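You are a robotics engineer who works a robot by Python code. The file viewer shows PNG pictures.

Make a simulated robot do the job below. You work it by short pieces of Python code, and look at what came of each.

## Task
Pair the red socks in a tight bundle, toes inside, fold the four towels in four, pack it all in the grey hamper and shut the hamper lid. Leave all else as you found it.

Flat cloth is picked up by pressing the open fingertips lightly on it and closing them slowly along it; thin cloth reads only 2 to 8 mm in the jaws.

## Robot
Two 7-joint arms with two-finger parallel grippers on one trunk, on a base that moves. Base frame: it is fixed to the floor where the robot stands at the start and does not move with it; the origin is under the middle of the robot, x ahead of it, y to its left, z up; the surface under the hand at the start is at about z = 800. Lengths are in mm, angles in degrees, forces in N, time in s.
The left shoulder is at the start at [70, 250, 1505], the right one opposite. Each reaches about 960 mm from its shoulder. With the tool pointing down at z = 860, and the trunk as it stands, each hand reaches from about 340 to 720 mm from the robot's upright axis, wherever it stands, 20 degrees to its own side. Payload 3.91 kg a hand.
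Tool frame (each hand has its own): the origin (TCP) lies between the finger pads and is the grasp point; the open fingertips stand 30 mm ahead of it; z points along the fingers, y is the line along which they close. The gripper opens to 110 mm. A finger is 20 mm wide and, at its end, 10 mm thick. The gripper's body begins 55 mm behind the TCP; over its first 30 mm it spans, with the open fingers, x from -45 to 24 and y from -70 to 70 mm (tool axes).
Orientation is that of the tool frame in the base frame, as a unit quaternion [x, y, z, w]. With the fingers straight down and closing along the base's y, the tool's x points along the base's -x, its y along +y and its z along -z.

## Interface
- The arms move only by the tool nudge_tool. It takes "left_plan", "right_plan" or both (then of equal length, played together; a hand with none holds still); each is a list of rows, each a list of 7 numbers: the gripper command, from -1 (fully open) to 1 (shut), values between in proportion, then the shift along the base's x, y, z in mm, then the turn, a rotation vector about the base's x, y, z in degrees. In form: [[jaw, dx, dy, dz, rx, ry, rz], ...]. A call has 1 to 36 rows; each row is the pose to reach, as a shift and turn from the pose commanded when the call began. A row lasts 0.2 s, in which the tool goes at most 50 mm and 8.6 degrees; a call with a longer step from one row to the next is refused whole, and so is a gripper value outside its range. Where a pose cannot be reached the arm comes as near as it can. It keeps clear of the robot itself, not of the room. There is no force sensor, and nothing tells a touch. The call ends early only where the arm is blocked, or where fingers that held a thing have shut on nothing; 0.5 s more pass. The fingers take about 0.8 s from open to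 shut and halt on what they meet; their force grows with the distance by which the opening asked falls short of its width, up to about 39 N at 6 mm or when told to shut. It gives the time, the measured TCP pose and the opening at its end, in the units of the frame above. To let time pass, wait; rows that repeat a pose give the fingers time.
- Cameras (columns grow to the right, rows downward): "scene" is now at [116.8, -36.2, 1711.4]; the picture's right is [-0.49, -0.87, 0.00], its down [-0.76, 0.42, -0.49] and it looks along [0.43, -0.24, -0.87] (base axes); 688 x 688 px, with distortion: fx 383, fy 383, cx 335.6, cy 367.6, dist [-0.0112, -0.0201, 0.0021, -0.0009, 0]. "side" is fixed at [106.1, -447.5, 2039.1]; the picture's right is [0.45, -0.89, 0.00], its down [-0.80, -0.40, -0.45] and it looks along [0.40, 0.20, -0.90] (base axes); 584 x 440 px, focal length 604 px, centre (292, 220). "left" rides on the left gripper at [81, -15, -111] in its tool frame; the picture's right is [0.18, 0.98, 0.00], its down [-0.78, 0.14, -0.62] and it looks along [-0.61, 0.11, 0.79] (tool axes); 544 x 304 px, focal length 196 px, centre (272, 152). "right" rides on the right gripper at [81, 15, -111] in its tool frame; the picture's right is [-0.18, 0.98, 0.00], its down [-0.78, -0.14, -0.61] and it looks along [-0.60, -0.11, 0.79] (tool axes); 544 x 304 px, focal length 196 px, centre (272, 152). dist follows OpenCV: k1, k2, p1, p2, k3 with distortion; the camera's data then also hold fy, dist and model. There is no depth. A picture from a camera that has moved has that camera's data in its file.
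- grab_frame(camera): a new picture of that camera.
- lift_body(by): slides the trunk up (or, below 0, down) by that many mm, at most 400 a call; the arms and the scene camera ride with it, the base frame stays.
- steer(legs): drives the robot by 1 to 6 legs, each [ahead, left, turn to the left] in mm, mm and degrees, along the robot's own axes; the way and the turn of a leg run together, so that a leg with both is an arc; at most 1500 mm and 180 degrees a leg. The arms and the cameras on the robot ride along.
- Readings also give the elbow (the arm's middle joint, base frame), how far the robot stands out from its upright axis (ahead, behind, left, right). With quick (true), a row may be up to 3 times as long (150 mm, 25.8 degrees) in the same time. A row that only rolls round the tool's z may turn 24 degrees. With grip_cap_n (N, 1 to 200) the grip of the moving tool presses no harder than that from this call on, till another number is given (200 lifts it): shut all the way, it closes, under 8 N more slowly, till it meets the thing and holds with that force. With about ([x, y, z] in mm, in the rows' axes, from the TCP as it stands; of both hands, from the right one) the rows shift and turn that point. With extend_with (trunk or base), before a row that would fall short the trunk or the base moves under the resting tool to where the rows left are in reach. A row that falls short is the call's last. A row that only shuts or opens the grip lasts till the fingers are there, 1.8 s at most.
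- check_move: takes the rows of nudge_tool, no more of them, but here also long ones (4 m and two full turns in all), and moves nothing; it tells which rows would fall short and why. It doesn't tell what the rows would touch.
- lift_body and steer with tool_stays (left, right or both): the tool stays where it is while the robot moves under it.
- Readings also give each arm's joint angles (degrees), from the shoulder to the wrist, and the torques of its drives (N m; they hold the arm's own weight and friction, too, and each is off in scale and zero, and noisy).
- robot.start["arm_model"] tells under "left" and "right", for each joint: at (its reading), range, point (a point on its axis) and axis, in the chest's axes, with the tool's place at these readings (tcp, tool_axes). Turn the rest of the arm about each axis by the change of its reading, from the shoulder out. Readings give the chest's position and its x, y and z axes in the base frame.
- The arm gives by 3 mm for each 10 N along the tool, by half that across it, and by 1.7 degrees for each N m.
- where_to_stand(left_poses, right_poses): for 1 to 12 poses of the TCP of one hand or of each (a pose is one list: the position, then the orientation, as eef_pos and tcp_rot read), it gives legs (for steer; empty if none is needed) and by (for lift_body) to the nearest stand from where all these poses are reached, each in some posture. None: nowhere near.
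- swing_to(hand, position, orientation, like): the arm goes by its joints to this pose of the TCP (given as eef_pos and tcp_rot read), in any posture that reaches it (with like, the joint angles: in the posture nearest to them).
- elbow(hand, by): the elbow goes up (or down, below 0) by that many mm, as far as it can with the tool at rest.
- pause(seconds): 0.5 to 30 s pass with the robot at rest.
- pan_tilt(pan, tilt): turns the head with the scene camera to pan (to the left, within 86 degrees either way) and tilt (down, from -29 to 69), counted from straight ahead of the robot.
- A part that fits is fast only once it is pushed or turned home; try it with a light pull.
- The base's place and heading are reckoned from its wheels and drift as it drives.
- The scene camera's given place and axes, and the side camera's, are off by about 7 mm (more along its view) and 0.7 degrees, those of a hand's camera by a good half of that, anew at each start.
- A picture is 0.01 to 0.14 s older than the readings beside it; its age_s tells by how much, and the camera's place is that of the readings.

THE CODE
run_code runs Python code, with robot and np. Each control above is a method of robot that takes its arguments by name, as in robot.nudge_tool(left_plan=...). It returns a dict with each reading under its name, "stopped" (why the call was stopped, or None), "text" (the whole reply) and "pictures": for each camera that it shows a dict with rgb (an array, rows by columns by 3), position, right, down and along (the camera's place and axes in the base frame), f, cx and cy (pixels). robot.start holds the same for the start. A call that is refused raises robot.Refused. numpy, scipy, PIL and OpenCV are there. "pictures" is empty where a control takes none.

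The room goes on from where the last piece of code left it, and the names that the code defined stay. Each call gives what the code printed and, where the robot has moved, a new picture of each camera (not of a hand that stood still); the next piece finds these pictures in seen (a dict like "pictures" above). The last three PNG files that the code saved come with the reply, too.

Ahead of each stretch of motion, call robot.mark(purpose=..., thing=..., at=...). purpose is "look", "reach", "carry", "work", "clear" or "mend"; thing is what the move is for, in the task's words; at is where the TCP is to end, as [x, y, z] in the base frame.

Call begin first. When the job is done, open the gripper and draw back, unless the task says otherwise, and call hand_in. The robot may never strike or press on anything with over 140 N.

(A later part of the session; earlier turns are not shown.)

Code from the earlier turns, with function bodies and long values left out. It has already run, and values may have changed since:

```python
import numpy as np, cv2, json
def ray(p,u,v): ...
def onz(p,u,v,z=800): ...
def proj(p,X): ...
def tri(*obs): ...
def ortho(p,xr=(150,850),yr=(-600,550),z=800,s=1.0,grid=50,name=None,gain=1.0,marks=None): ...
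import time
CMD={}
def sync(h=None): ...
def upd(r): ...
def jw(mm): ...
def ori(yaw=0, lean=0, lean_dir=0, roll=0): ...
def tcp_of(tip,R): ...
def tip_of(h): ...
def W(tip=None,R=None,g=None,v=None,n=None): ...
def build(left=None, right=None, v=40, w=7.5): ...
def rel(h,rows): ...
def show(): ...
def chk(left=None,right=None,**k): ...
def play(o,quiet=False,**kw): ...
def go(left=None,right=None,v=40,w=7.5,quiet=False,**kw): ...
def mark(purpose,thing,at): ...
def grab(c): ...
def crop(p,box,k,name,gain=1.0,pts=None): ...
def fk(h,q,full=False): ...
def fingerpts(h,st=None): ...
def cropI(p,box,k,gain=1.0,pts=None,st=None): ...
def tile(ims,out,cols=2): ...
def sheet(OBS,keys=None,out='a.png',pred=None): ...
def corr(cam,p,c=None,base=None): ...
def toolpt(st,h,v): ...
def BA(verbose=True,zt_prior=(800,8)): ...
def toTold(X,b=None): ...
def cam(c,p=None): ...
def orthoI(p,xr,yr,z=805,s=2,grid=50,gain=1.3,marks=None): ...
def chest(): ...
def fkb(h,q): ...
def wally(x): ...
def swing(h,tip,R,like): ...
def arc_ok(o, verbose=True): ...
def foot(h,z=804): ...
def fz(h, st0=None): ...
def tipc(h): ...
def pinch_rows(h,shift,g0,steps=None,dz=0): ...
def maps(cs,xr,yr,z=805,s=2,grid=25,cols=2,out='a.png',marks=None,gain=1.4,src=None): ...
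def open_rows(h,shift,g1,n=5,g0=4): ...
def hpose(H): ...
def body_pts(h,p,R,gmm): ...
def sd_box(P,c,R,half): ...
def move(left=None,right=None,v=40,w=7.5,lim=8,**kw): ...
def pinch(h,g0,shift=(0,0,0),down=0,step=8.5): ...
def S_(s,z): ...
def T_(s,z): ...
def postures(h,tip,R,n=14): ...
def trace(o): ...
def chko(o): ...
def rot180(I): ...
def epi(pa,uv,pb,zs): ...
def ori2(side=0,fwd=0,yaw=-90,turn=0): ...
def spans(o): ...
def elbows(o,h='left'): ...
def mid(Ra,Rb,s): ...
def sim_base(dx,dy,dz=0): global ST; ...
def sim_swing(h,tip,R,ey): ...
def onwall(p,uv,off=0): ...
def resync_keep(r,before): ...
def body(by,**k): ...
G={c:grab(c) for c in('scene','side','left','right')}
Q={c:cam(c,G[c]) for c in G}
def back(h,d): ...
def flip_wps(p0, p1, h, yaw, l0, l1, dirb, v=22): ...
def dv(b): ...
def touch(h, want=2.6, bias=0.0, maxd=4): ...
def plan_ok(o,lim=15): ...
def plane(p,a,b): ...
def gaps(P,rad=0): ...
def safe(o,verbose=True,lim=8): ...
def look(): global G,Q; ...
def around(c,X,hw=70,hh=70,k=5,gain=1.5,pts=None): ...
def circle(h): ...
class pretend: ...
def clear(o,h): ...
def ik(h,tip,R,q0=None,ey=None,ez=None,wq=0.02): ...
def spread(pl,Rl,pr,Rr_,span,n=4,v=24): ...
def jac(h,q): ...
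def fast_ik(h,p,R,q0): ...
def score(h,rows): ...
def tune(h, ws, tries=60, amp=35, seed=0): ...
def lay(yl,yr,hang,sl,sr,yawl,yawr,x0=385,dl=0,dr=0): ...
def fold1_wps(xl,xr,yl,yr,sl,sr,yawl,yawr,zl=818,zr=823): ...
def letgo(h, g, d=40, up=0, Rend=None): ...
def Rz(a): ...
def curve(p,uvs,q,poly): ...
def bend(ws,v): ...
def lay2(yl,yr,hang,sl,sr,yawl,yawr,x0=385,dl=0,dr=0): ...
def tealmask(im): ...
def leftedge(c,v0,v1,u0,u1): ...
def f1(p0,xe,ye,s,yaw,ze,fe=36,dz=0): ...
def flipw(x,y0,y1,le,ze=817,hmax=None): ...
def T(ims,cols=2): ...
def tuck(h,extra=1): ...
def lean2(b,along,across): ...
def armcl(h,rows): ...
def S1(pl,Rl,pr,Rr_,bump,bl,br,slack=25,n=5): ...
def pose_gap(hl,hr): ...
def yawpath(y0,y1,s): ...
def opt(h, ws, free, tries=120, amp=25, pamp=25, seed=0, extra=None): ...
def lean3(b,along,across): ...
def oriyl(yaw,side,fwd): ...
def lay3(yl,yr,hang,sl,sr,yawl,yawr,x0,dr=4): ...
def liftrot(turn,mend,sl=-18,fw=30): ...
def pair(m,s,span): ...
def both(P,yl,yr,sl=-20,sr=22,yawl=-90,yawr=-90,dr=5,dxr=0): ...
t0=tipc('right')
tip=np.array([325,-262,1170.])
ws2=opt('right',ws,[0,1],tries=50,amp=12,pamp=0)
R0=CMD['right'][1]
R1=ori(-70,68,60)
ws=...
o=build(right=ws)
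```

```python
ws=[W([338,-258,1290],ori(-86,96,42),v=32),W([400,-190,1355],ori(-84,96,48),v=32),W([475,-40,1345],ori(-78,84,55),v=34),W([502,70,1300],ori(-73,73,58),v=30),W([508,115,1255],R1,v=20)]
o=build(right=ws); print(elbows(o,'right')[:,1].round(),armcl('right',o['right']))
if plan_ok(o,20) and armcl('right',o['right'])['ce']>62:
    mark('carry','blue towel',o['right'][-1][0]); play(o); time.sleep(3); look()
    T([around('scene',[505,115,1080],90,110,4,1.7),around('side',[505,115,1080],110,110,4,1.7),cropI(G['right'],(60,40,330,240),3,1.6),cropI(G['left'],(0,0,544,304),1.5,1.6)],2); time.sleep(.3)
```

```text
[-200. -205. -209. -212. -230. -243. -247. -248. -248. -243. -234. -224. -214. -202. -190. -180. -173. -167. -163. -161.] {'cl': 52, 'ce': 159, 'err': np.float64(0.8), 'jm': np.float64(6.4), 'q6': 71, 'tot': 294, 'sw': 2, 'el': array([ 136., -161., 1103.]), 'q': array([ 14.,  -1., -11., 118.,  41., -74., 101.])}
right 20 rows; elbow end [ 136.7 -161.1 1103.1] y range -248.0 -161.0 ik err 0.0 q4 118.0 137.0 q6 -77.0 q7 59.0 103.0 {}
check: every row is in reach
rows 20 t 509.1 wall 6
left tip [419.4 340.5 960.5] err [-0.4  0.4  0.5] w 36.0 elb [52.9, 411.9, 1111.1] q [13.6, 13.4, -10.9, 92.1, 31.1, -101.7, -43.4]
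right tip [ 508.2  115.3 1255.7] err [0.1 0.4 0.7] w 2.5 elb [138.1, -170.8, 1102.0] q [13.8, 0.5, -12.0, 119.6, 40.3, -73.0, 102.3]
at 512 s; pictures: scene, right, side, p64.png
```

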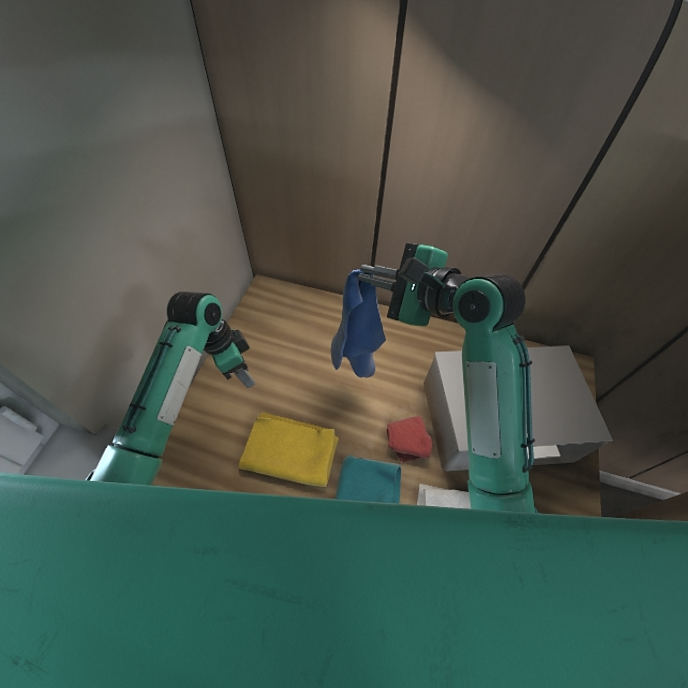

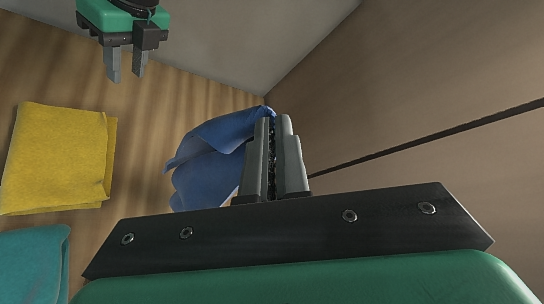

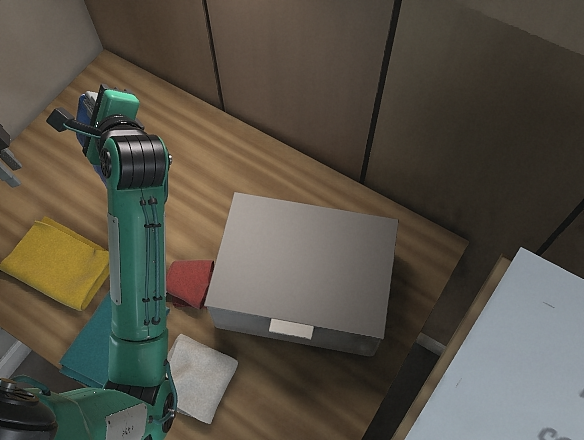

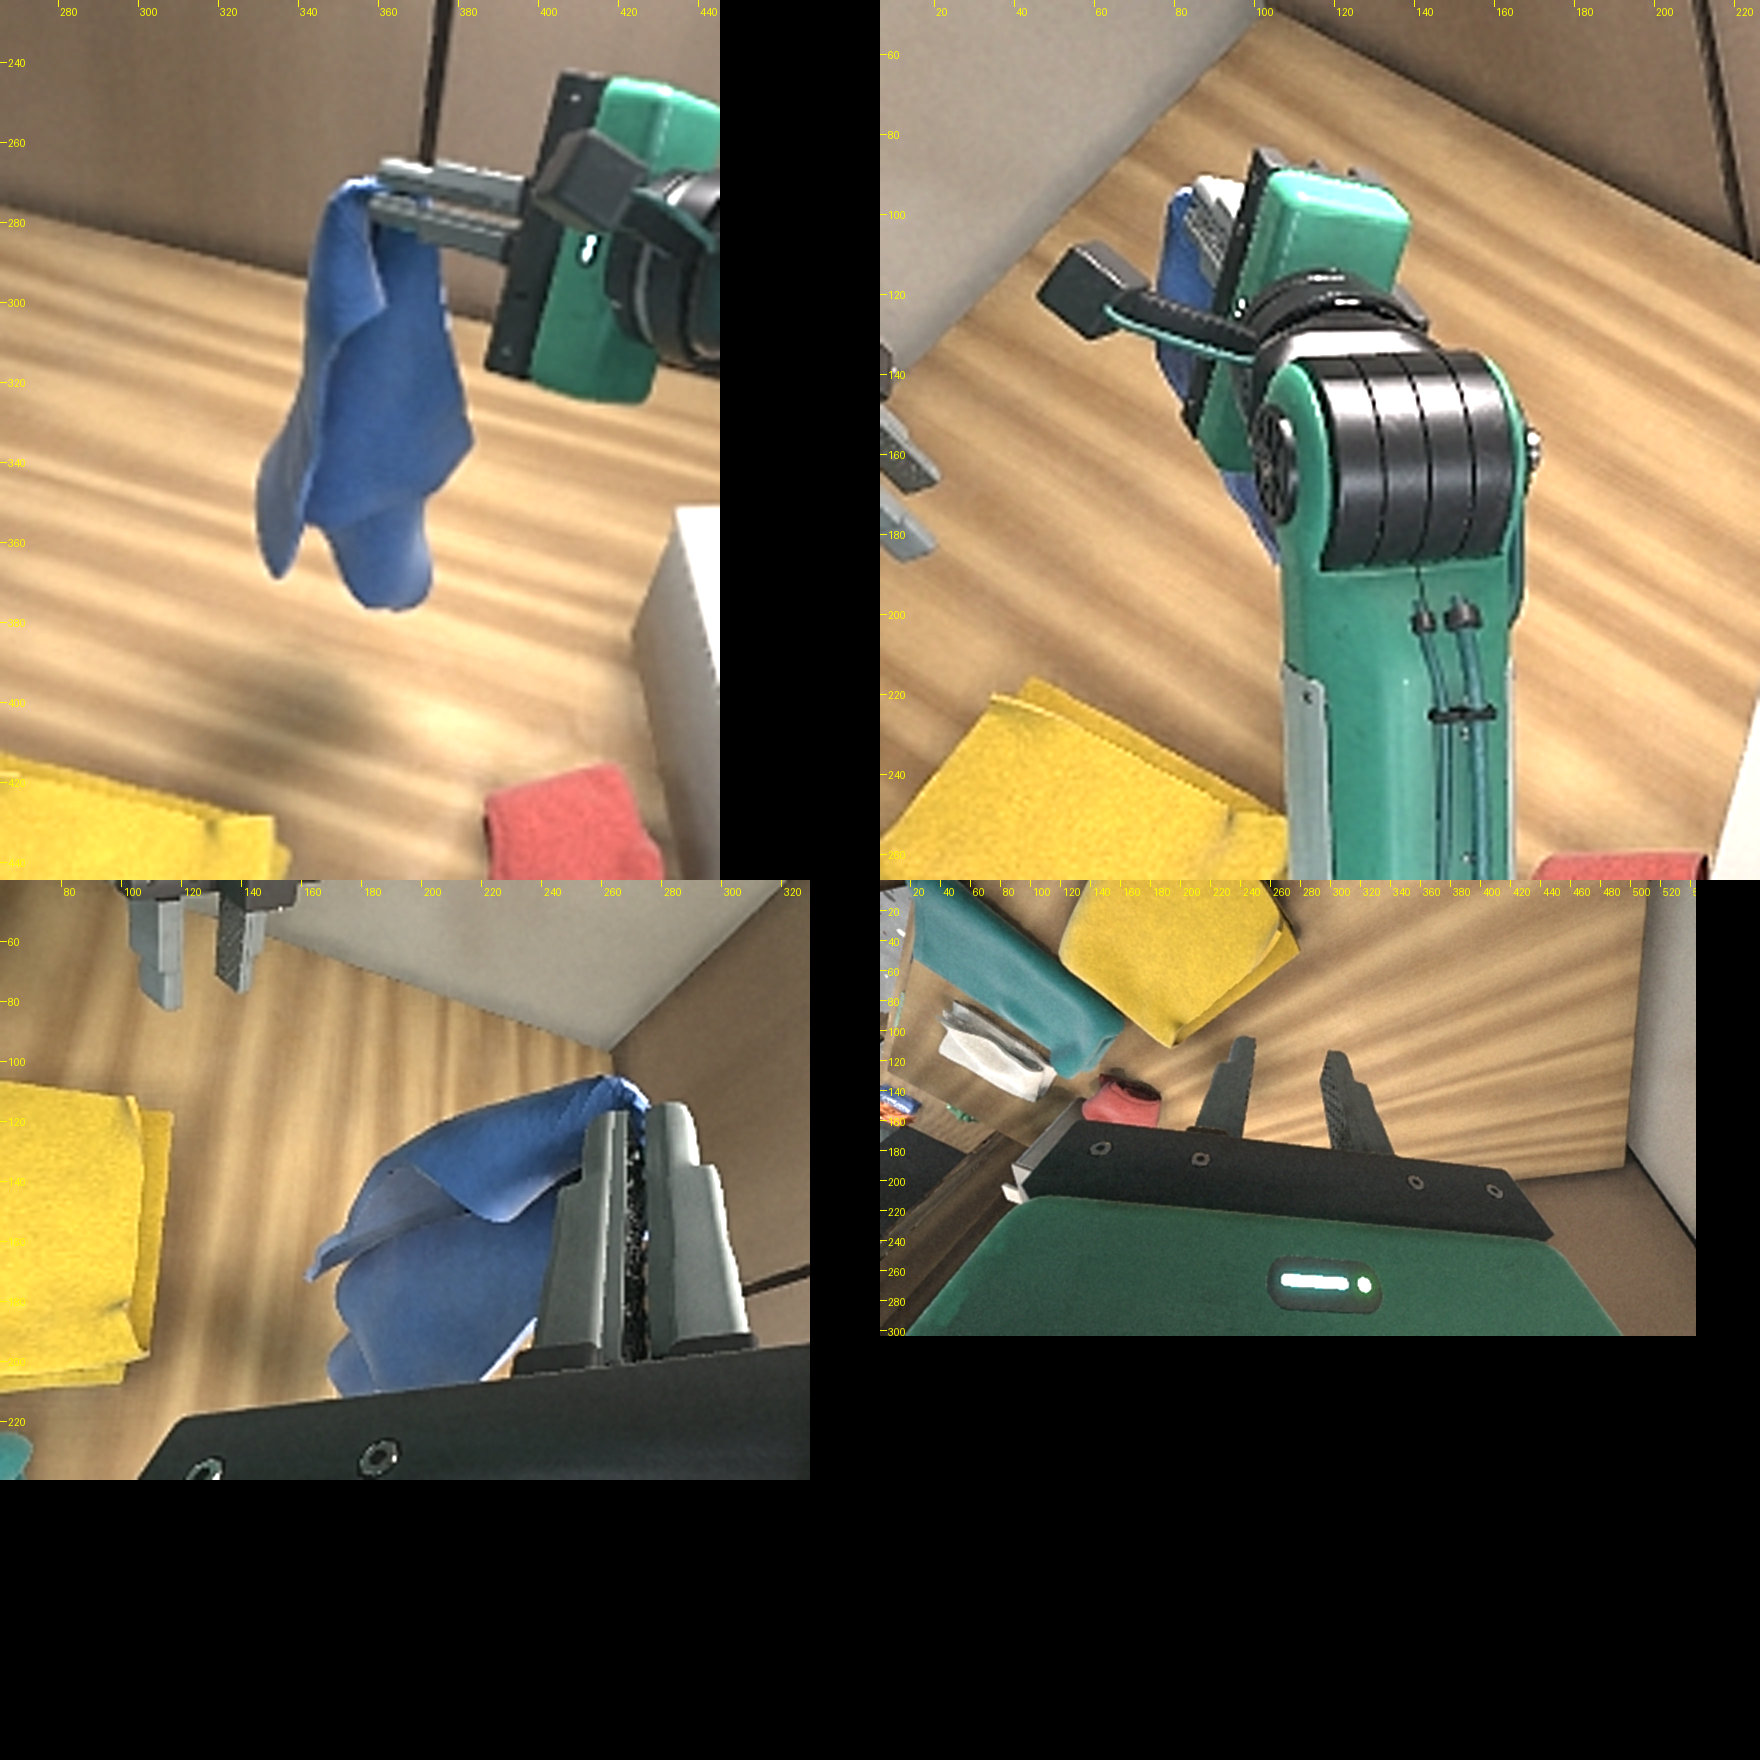

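```python
def avg(c,n=4):
    g=grab(c); ims=[g['rgb'].astype(float)]+[grab(c)['rgb'].astype(float) for k in range(n-1)]; g=dict(g); g['rgb']=np.mean(ims,0).astype(np.uint8); return g
Gs=avg('scene'); Gr=avg('right')
T([cropI(Gs,(320,260,400,385),8,2.0),cropI(Gr,(150,95,290,220),8,1.9)],2)
print(tri((Q['scene'],362,301),(Q['right'],225,153)),tri((Q['scene'],335,369),(Q['right'],162,173)),tri((Q['scene'],346,317),(Q['right'],192,136))); time.sleep(.3)
```

```text
(array([ 490.6,  111.3, 1203.3]), [1.8, 1.8]) (array([477.5, 153.1, 979.9]), [0.6, 0.6]) (array([ 469.6,  135.2, 1179.5]), [2.6, 2.6])
at 514 s; pictures: none, as the robot has not moved
```

```python
T([cropI(Gs,(320,260,400,385),7,2.0),cropI(Gr,(150,95,290,220),7,1.9)],2); time.sleep(.5)
```

```text
at 514 s; pictures: p66.png
```

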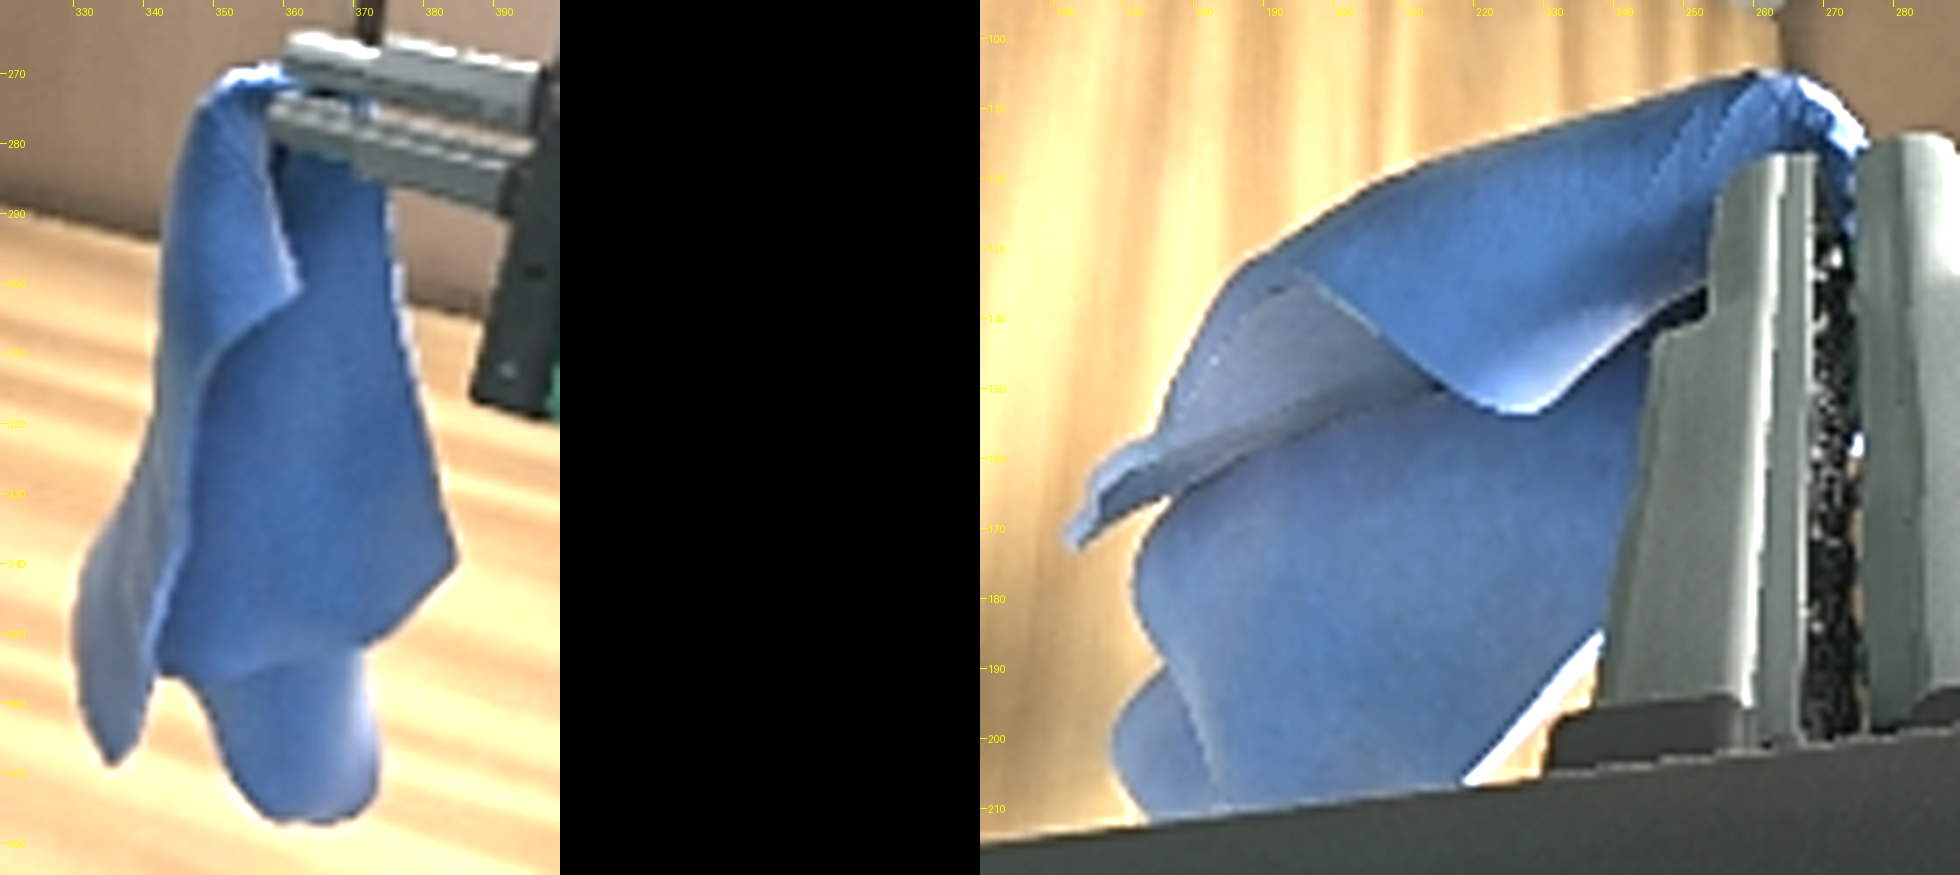

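```python
P2=np.array([477.5,153.1,980.]); bA=28; RA=ori(bA,78,bA); R0=CMD['left'][1]
pre=P2-62*dv(bA)+[0,0,24]
ws=[W([415,270,985],mid(R0,RA,.35),g=44),W([410,185,1000],mid(R0,RA,.72),g=52),W(pre,RA,g=56,v=24)]
o=build(left=ws,w=8.2); print(elbows(o)[:,1].round(),armcl('left',o['left'])); print(plan_ok(o,20))
```

```text
[398. 380. 359. 335. 306. 272. 233. 201. 193. 192. 195. 198. 200.] {'cl': 112, 'ce': 87, 'err': np.float64(0.4), 'jm': np.float64(23.4), 'q6': 35, 'tot': 495, 'sw': 26, 'el': array([ -89.,  200., 1103.]), 'q': array([-11., -13., -36.,  86., -96., -56.,  88.])}
left 13 rows; elbow end [ -88.6  199.6 1102.9] y range 192.0 398.0 ik err 0.0 q4 86.0 113.0 q6 -97.0 q7 -39.0 88.0 {}
check: every row is in reach
True
at 514 s; pictures: scene, side
```

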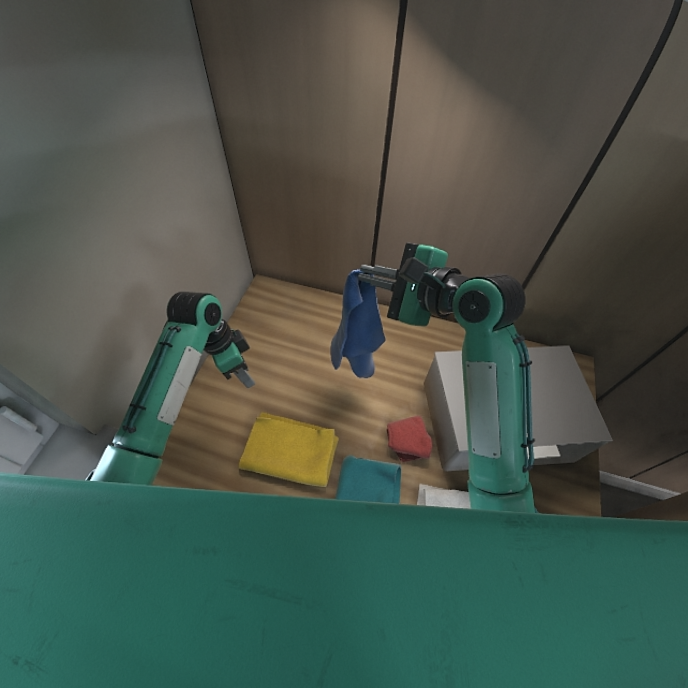

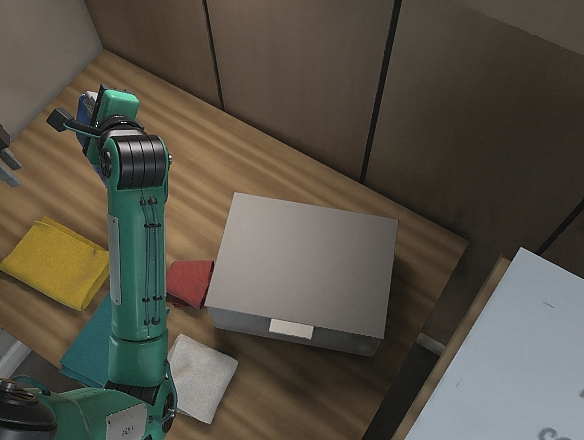

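```python
mark('reach','blue towel',o['left'][-1][0]); play(o); look()
T([cropI(G['left'],(150,60,400,230),5,2.0),around('scene',P2,50,60,7,1.8)],2); time.sleep(.5)
```

```text
rows 13 t 519.3 wall 7
left tip [ 423.5  124.7 1004.2] err [0.8 0.8 0.3] w 55.8 elb [-56.0, 256.1, 1088.9] q [-4.7, -5.2, -46.4, 86.7, -85.1, -66.3, 87.7]
right tip [ 508.8  113.7 1255.3] err [ 0.8 -1.3  0.3] w 2.5 elb [140.0, -172.1, 1103.0] q [14.0, 0.7, -11.9, 119.2, 41.0, -73.1, 102.0]
at 520 s; pictures: scene, left, side
```

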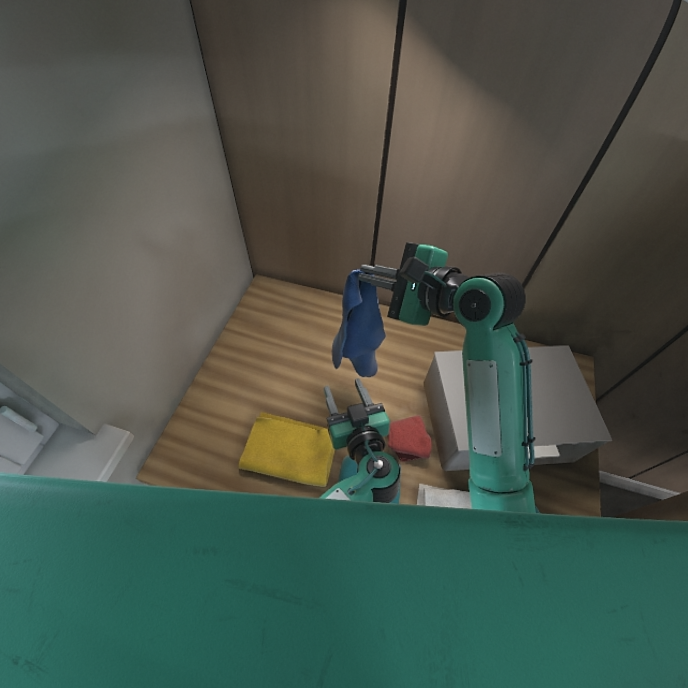

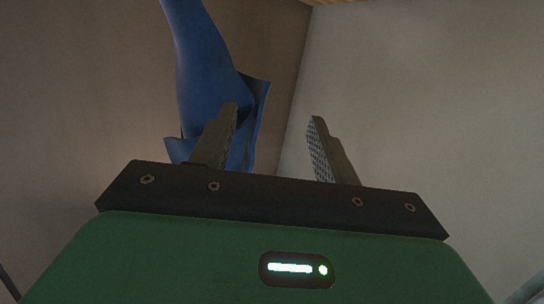

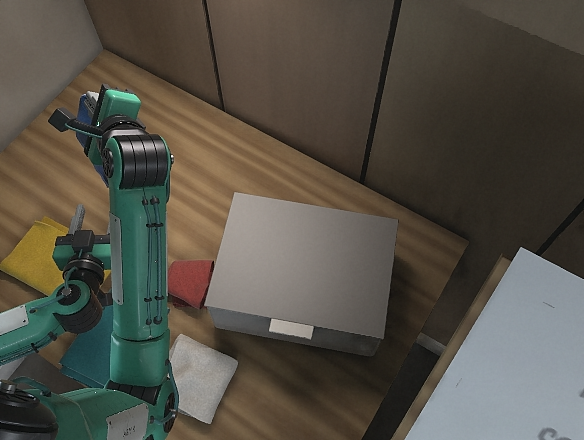

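```python
look(); Gl=avg('left')
T([cropI(Gl,(140,0,340,190),5,2.6),cropI(G['scene'],(310,300,400,400),8,1.8)],2); print(proj(Q['left'],P2)); time.sleep(.5)
```

```text
[273.5  79.8]
at 523 s; pictures: p68.png
```

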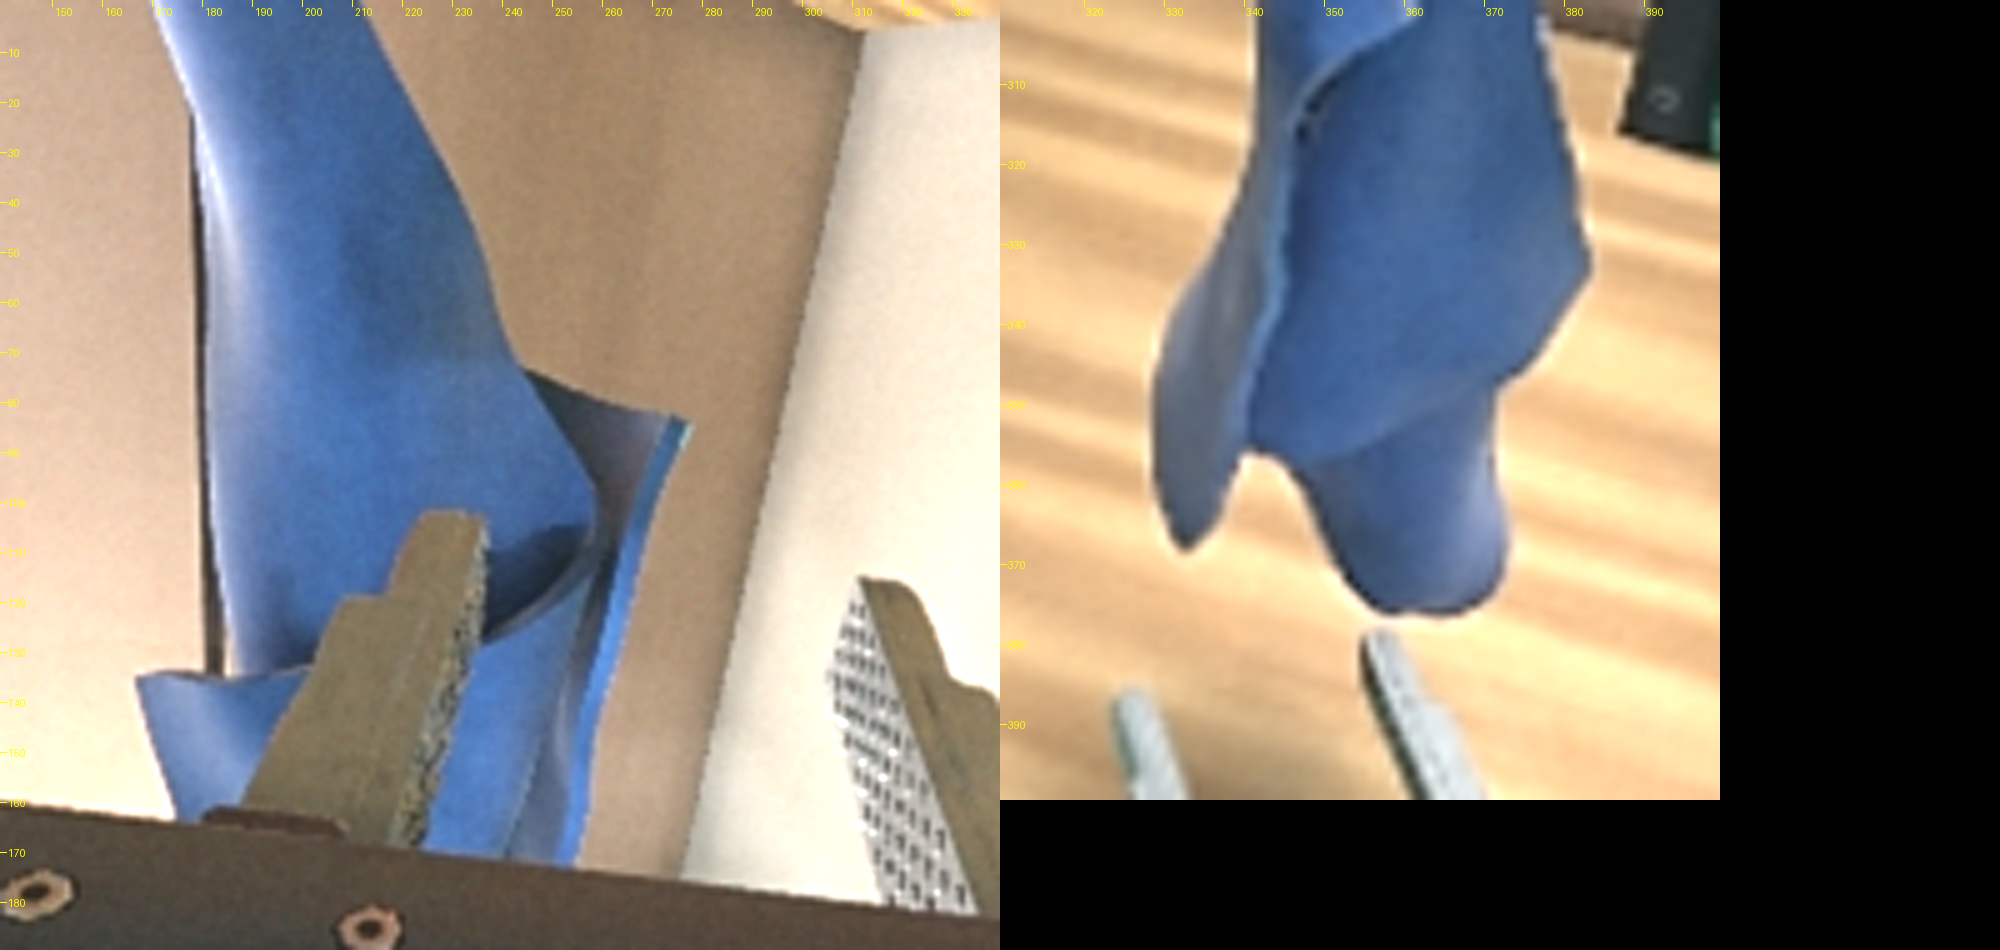

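```python
def loc(h,X): return CMD[h][1].inv().apply(np.array(X,float)-tip_of(h)).round(1)
for a,b in(((276,83),(333,368.5)),((245,73),(328.5,352)),((259,100),(341,356)),((167,135),(383.5,333)),((191,0),(362,376)),((262,120),(339.5,352))):
    X,r=tri((Q['left'],*a),(Q['scene'],*b)); print(a,X,r,loc('left',X))
```

```text
(276, 83) [476.5 156.6 982.7] [0.4, 0.4] [ 8.2  3.3 64.9]
(245, 73) [526.9 161.4 980.1] [17.0, 17.0] [  1.  -16.2 111.1]
(259, 100) [ 495.8  146.2 1005.7] [3.1, 3.1] [-16.8 -15.   72. ]
(167, 135) [ 537.1   59.5 1061.3] [2.2, 2.2] [ -70.3 -110.9   56.3]
(191, 0) [504.7  85.9 928.2] [7.0, 7.0] [ 63.2 -72.4  68.1]
(262, 120) [ 490.4  149.8 1027.6] [4.0, 4.0] [-37.6  -9.3  64.4]
at 523 s; pictures: none, as the robot has not moved
```

```python
R=CMD['left'][1]; t0=tipc('left')
mark('reach','blue towel',CMD['left'][0]+R.apply([-2,8,82]))
if move(left=[W(t0+R.apply([-2,8,42]),g=36,v=20),W(t0+R.apply([-2,8,82]),v=13)],lim=15):
    look(); T([cropI(avg('left',2),(190,40,350,190),6,2.6),cropI(G['scene'],(310,320,390,400),10,1.8)],2); time.sleep(.5)
```

```text
left 6 rows; elbow end [  -4.6  271.4 1089.3] y range 260.0 271.0 ik err 0.0 q4 80.0 85.0 q6 -65.0 q7 88.0 90.0 {}
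rows 6 t 524.5 wall 2
left tip [491.1 169.5 989.5] err [0.9 0.6 0.7] w 36.0 elb [-8.0, 271.1, 1088.9] q [2.4, -4.0, -41.2, 80.6, -80.5, -61.0, 88.9]
right tip [ 509.   113.7 1255.2] err [ 1.  -1.3  0.2] w 2.5 elb [140.0, -172.1, 1103.0] q [14.0, 0.7, -11.9, 119.3, 40.9, -73.1, 102.0]
at 525 s; pictures: scene, left, side, p69.png
```

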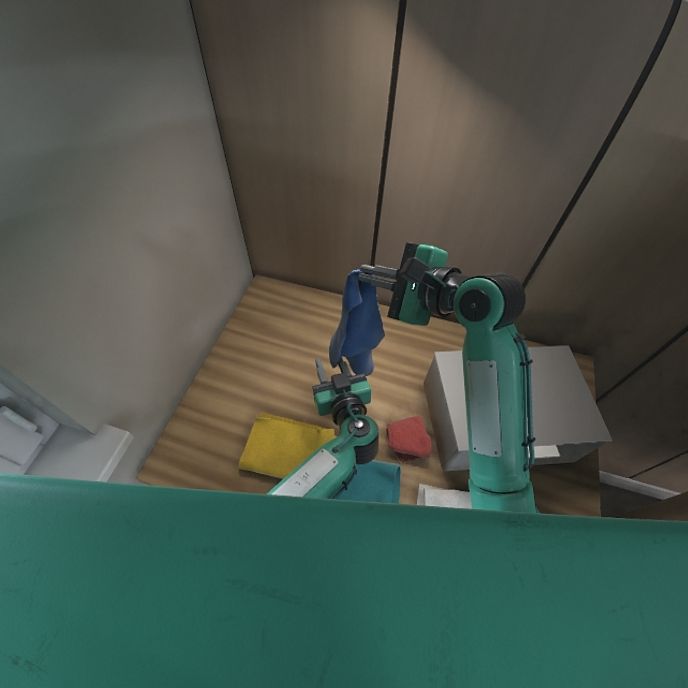

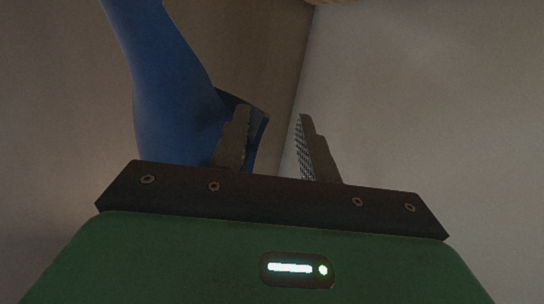

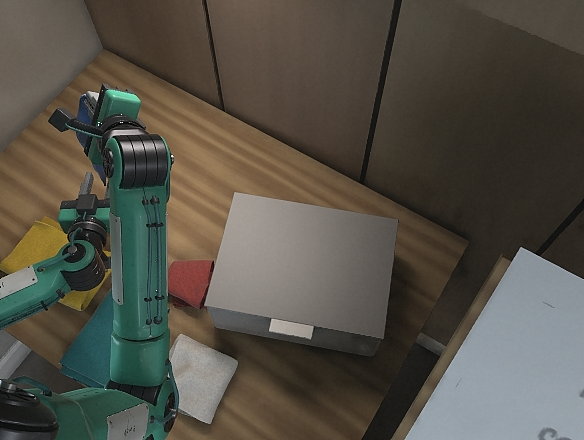

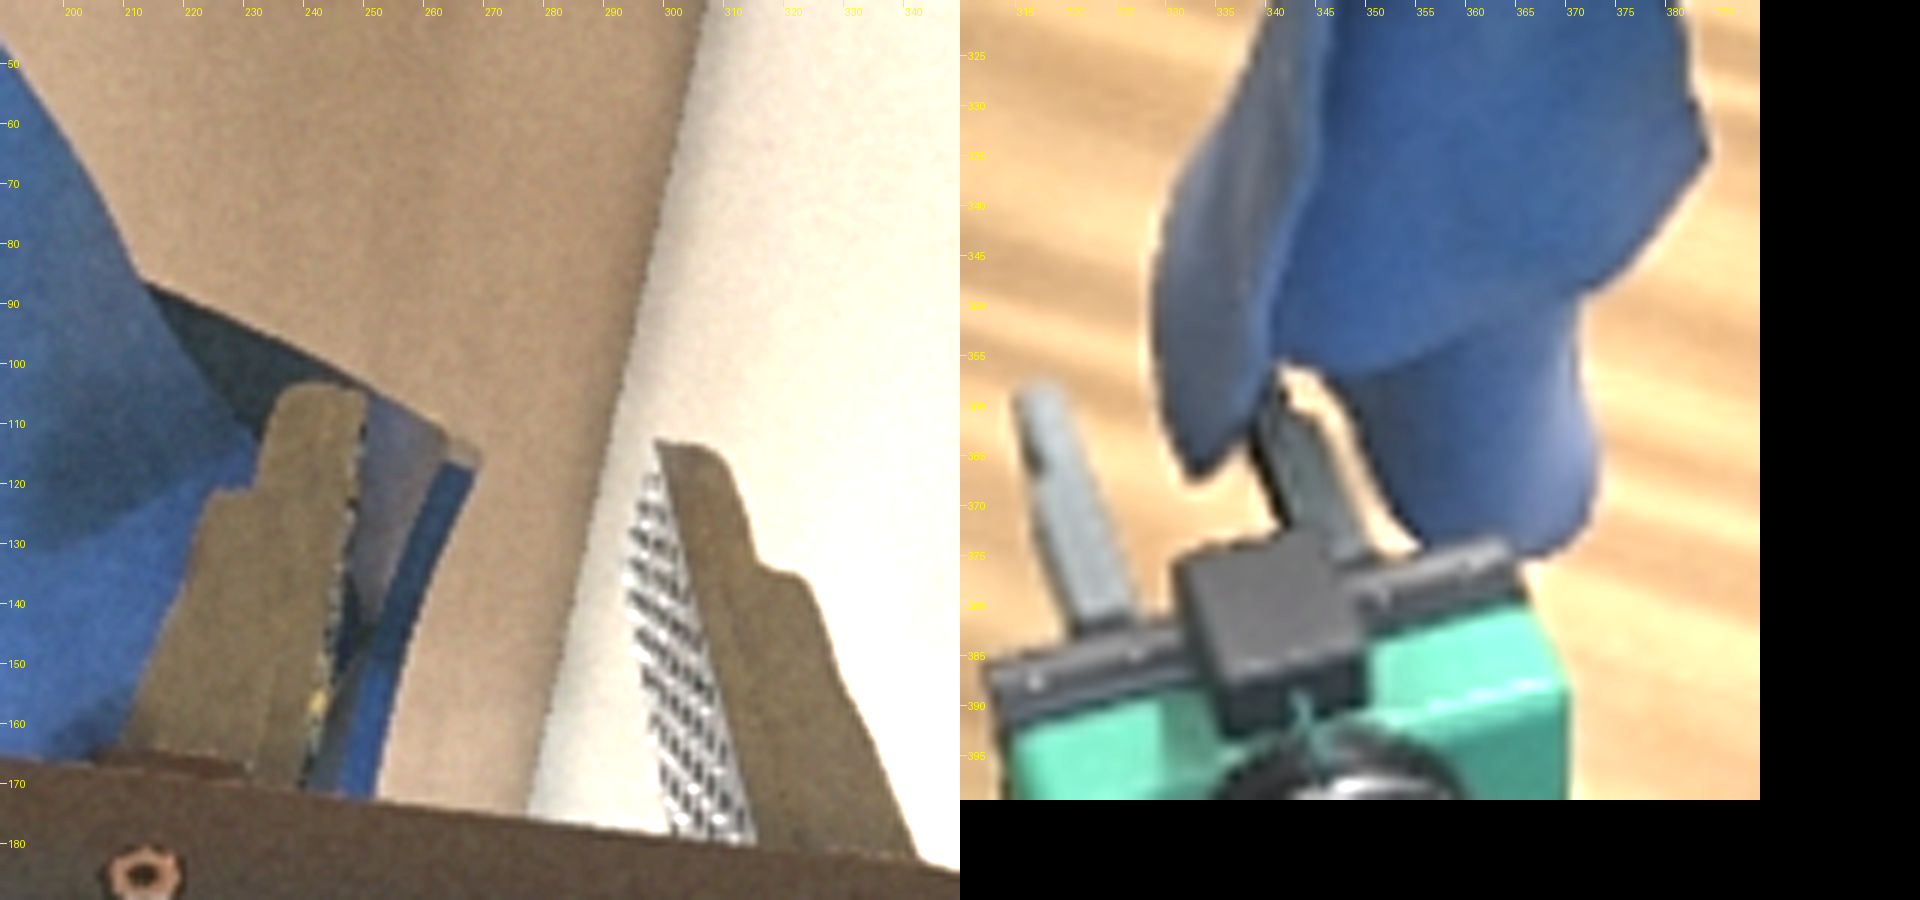

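```python
X,r=tri((Q['left'],266.5,116.5),(Q['scene'],333.2,367.3)); print(X,r,loc('left',X))
X2,r=tri((Q['left'],254,147),(Q['scene'],338,359)); print(X2,r,loc('left',X2))
```

```text
[479.5 156.9 983. ] [0.2, 0.2] [  9.7  -5.6 -14.4]
[ 485.1  150.3 1009.2] [2.6, 2.6] [-16.3 -14.1 -18.1]
at 525 s; pictures: none, as the robot has not moved
```

```python
p,R=CMD['left']; rows=[(p+R.apply(s),R,jw(g)) for g,s in((30,(0,-2,3)),(20,(0,-5,5)),(10,(0,-8,5)),(0,(0,-9,5)),(0,(0,-9,5)))]
mark('work','blue towel',rows[-1][0]); play({'left':rows}); look(); T([cropI(avg('left',2),(190,40,350,190),5,2.6)],1); time.sleep(.5)
```

```text
rows 5 t 530.8 wall 7
left tip [499.2 164.  987.8] err [ 0.4  0.8 -0.1] w 3.4 elb [1.0, 266.2, 1090.0] q [3.6, -4.9, -41.3, 78.5, -81.0, -61.0, 90.3]
right tip [ 508.8  113.7 1255.3] err [ 0.8 -1.3  0.3] w 2.5 elb [140.0, -172.1, 1103.0] q [14.0, 0.7, -11.9, 119.3, 40.9, -73.1, 102.0]
at 531 s; pictures: scene, left, side, p70.png
```

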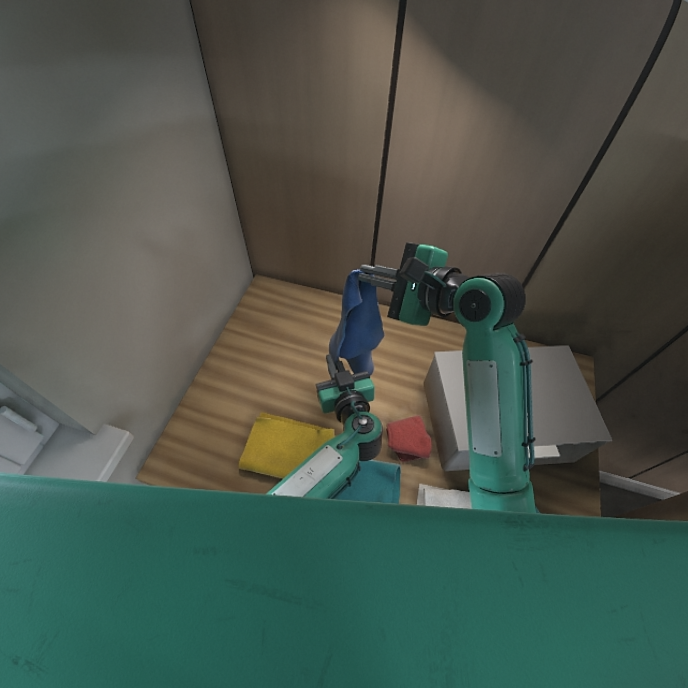

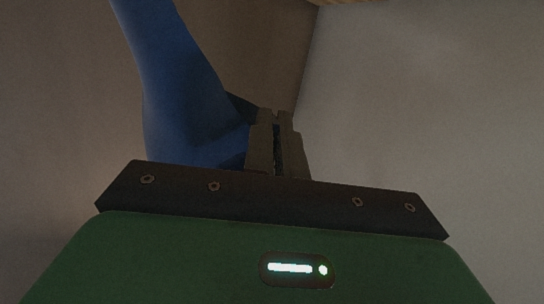

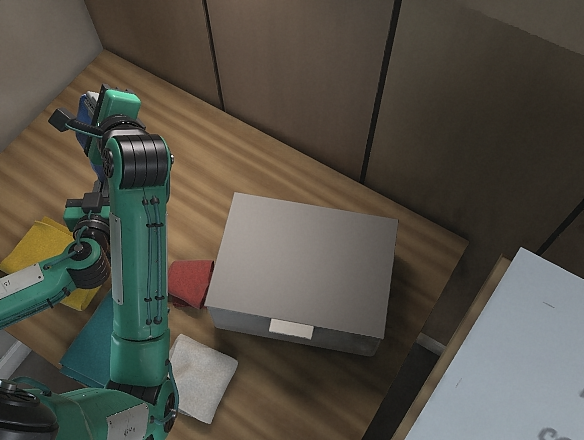

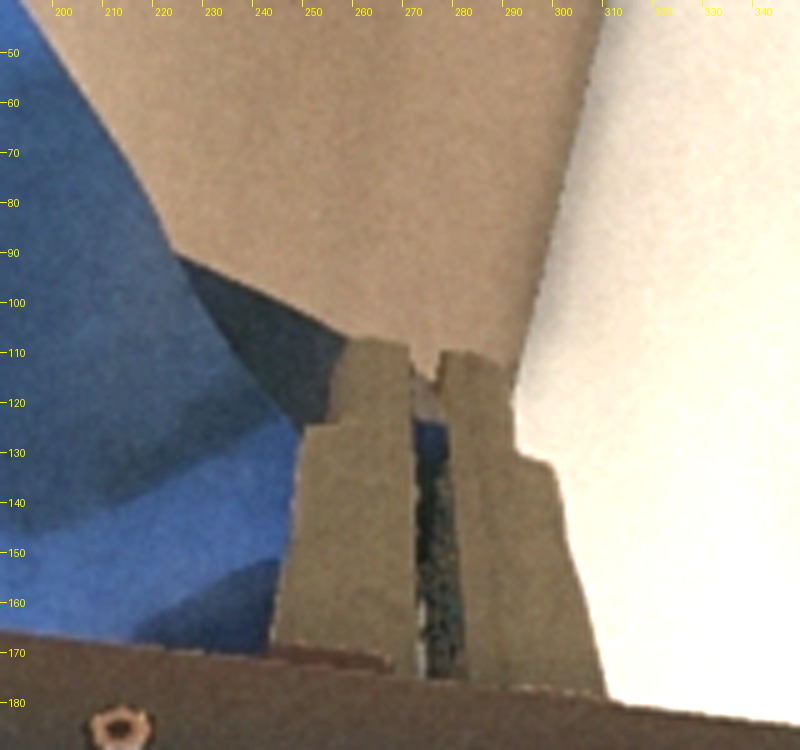

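```python
pl=(515,300,1275); pr=(505,85,1165); res=[]
for yaw,l,ld in((-60,62,-25),(-70,65,-40),(-40,65,-35),(-20,66,-40)):
    for bl in ((0,0,0),(0,20,0),(0,35,0),(0,20,20),(20,20,0),(-20,20,0),(0,-20,0),(0,0,25),(0,0,-25)):
        Lw,Rw=S1(pl,ori(yaw,l,ld),pr,ori(-75,58,55),(0,0,0),bl,(0,0,0),slack=15,n=5)
        s=armcl('left',build(left=Lw,w=8.2)['left']); res.append((yaw,l,ld,bl,s))
res.sort(key=lambda r:-min(r[4]['cl'],50)-min(r[4]['ce'],70)+r[4]['sw']*.5+r[4]['err']*5+max(0,r[4]['jm']-14)*2+r[4]['tot']*.02)
for r in res[:6]: print(r)
y,l,d,bl,_=res[0]
Lw,Rw=S1(pl,ori(y,l,d),pr,ori(-75,58,55),(0,0,0),bl,(0,0,0),slack=15,n=5); o=build(Lw,Rw,w=8.2); print(spans(o).round(),elbows(o)[:,1].round()); print(plan_ok(o,15))
```

```text
(-20, 66, -40, (0, 35, 0), {'cl': 78, 'ce': 73, 'err': np.float64(0.3), 'jm': np.float64(14.4), 'q6': 58, 'tot': 403, 'sw': 16, 'el': array([  77.,  435., 1126.]), 'q': array([ 18.,  16.,  -1., 116.,  56., -75.,  -7.])})
(-20, 66, -40, (0, 20, 20), {'cl': 63, 'ce': 38, 'err': np.float64(0.3), 'jm': np.float64(14.7), 'q6': 61, 'tot': 388, 'sw': 23, 'el': array([  70.,  472., 1139.]), 'q': array([ 19.,  22.,  -5., 116.,  58., -70.,  -4.])})
(-20, 66, -40, (20, 20, 0), {'cl': 43, 'ce': 18, 'err': np.float64(0.3), 'jm': np.float64(15.1), 'q6': 58, 'tot': 394, 'sw': 27, 'el': array([  67.,  491., 1148.]), 'q': array([ 19.,  25.,  -8., 116.,  59., -67.,  -2.])})
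(-40, 65, -35, (0, 35, 0), {'cl': 36, 'ce': 11, 'err': np.float64(0.3), 'jm': np.float64(14.5), 'q6': 58, 'tot': 417, 'sw': 29, 'el': array([  64.,  500., 1151.]), 'q': array([ 19.,  26., -10., 119.,  53., -65., -19.])})
(-40, 65, -35, (0, 20, 20), {'cl': 5, 'ce': -20, 'err': np.float64(0.3), 'jm': np.float64(15.7), 'q6': 60, 'tot': 403, 'sw': 36, 'el': array([  61.,  532., 1171.]), 'q': array([ 20.,  32., -15., 119.,  54., -60., -15.])})
(-60, 62, -25, (0, 35, 0), {'cl': -7, 'ce': -32, 'err': np.float64(0.4), 'jm': np.float64(14.7), 'q6': 58, 'tot': 414, 'sw': 40, 'el': array([  69.,  543., 1182.]), 'q': array([ 22.,  34., -21., 123.,  40., -63., -27.])})
[269. 264. 258. 253. 249. 245. 242. 241. 240. 237. 237. 238. 240. 241. 242.] [277. 294. 313. 333. 354. 371. 385. 398. 407. 416. 423. 428. 432. 434. 434.]
left 15 rows; elbow end [  77.5  434.3 1126. ] y range 277.0 434.0 ik err 0.0 q4 85.0 117.0 q6 -90.0 q7 -7.0 76.0 {}
right 15 rows; elbow end [ 102.6 -188.9 1093.5] y range -209.0 -171.0 ik err 0.0 q4 116.0 121.0 q6 -77.0 q7 100.0 104.0 {}
check: every row is in reach
True
at 531 s; pictures: scene, side
```

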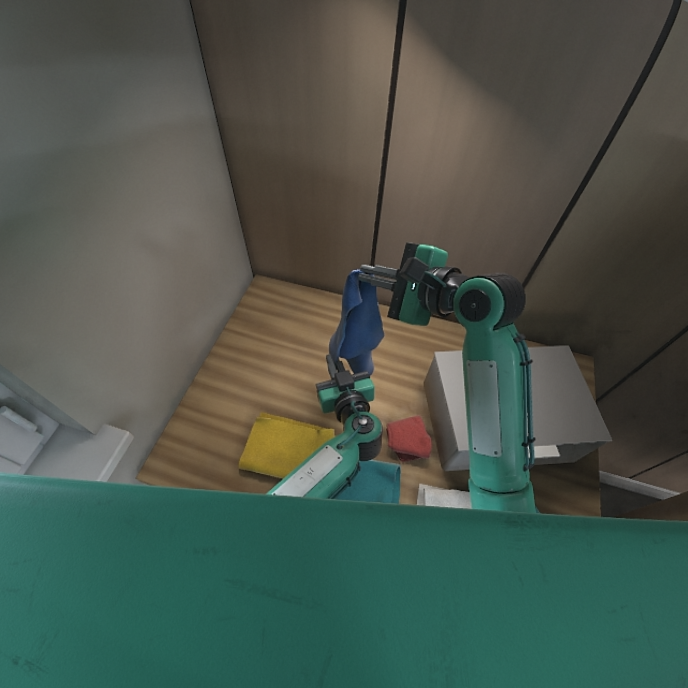

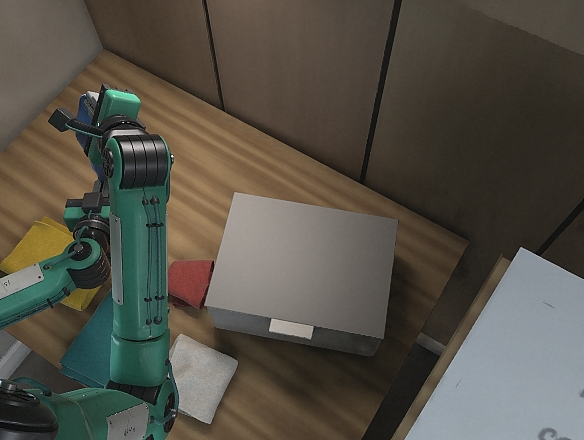

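```python
mark('carry','blue towel',o['left'][-1][0]); play(o); look()
T([cropI(G['scene'],(220,230,430,420),5,1.8),cropI(G['side'],(0,40,200,240),4,1.7),cropI(G['left'],(60,0,420,240),2.6,1.8),cropI(G['right'],(60,0,420,240),2.6,1.7)],2); time.sleep(.5)
```

```text
rows 15 t 534.2 wall 4
left tip [ 515.8  301.6 1274.3] err [ 0.9  1.6 -0.6] w 3.4 elb [82.0, 410.0, 1119.9] q [18.0, 12.0, 1.8, 117.0, 54.2, -79.2, -9.4]
right tip [ 505.    87.4 1166.5] err [0.2 2.3 1.6] w 2.5 elb [102.0, -189.0, 1093.1] q [8.2, 2.4, -12.4, 116.9, 33.5, -72.9, 102.2]
at 535 s; pictures: scene, right, left, side
```

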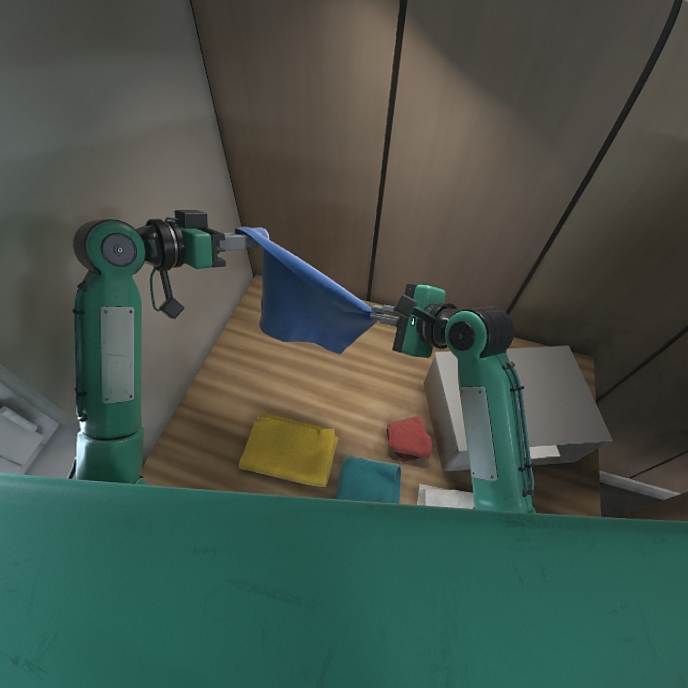

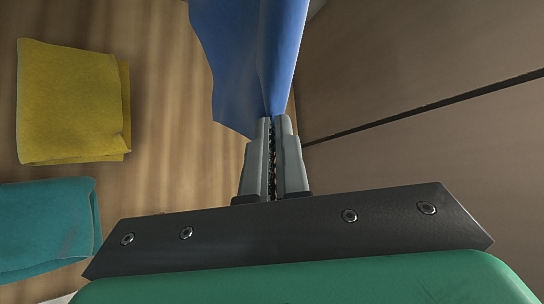

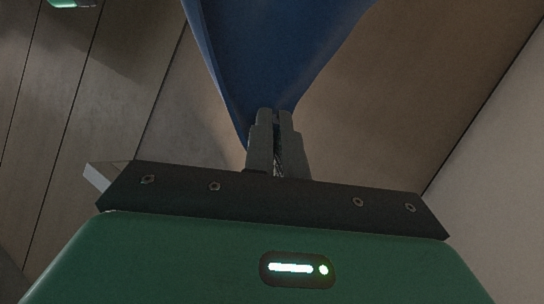

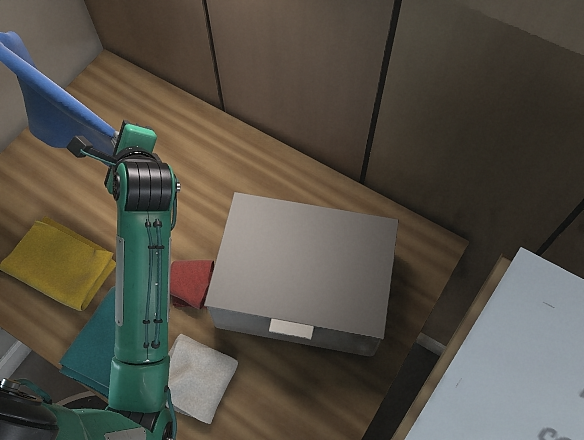

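```python
look(); T([cropI(avg('scene',2),(225,215,395,365),5,1.9),cropI(G['side'],(0,20,140,170),5,1.7),cropI(G['left'],(160,0,400,180),3.5,2.0),cropI(G['right'],(160,0,340,180),4,1.7)],2); time.sleep(.5)
```

```text
at 538 s; pictures: p72.png
```

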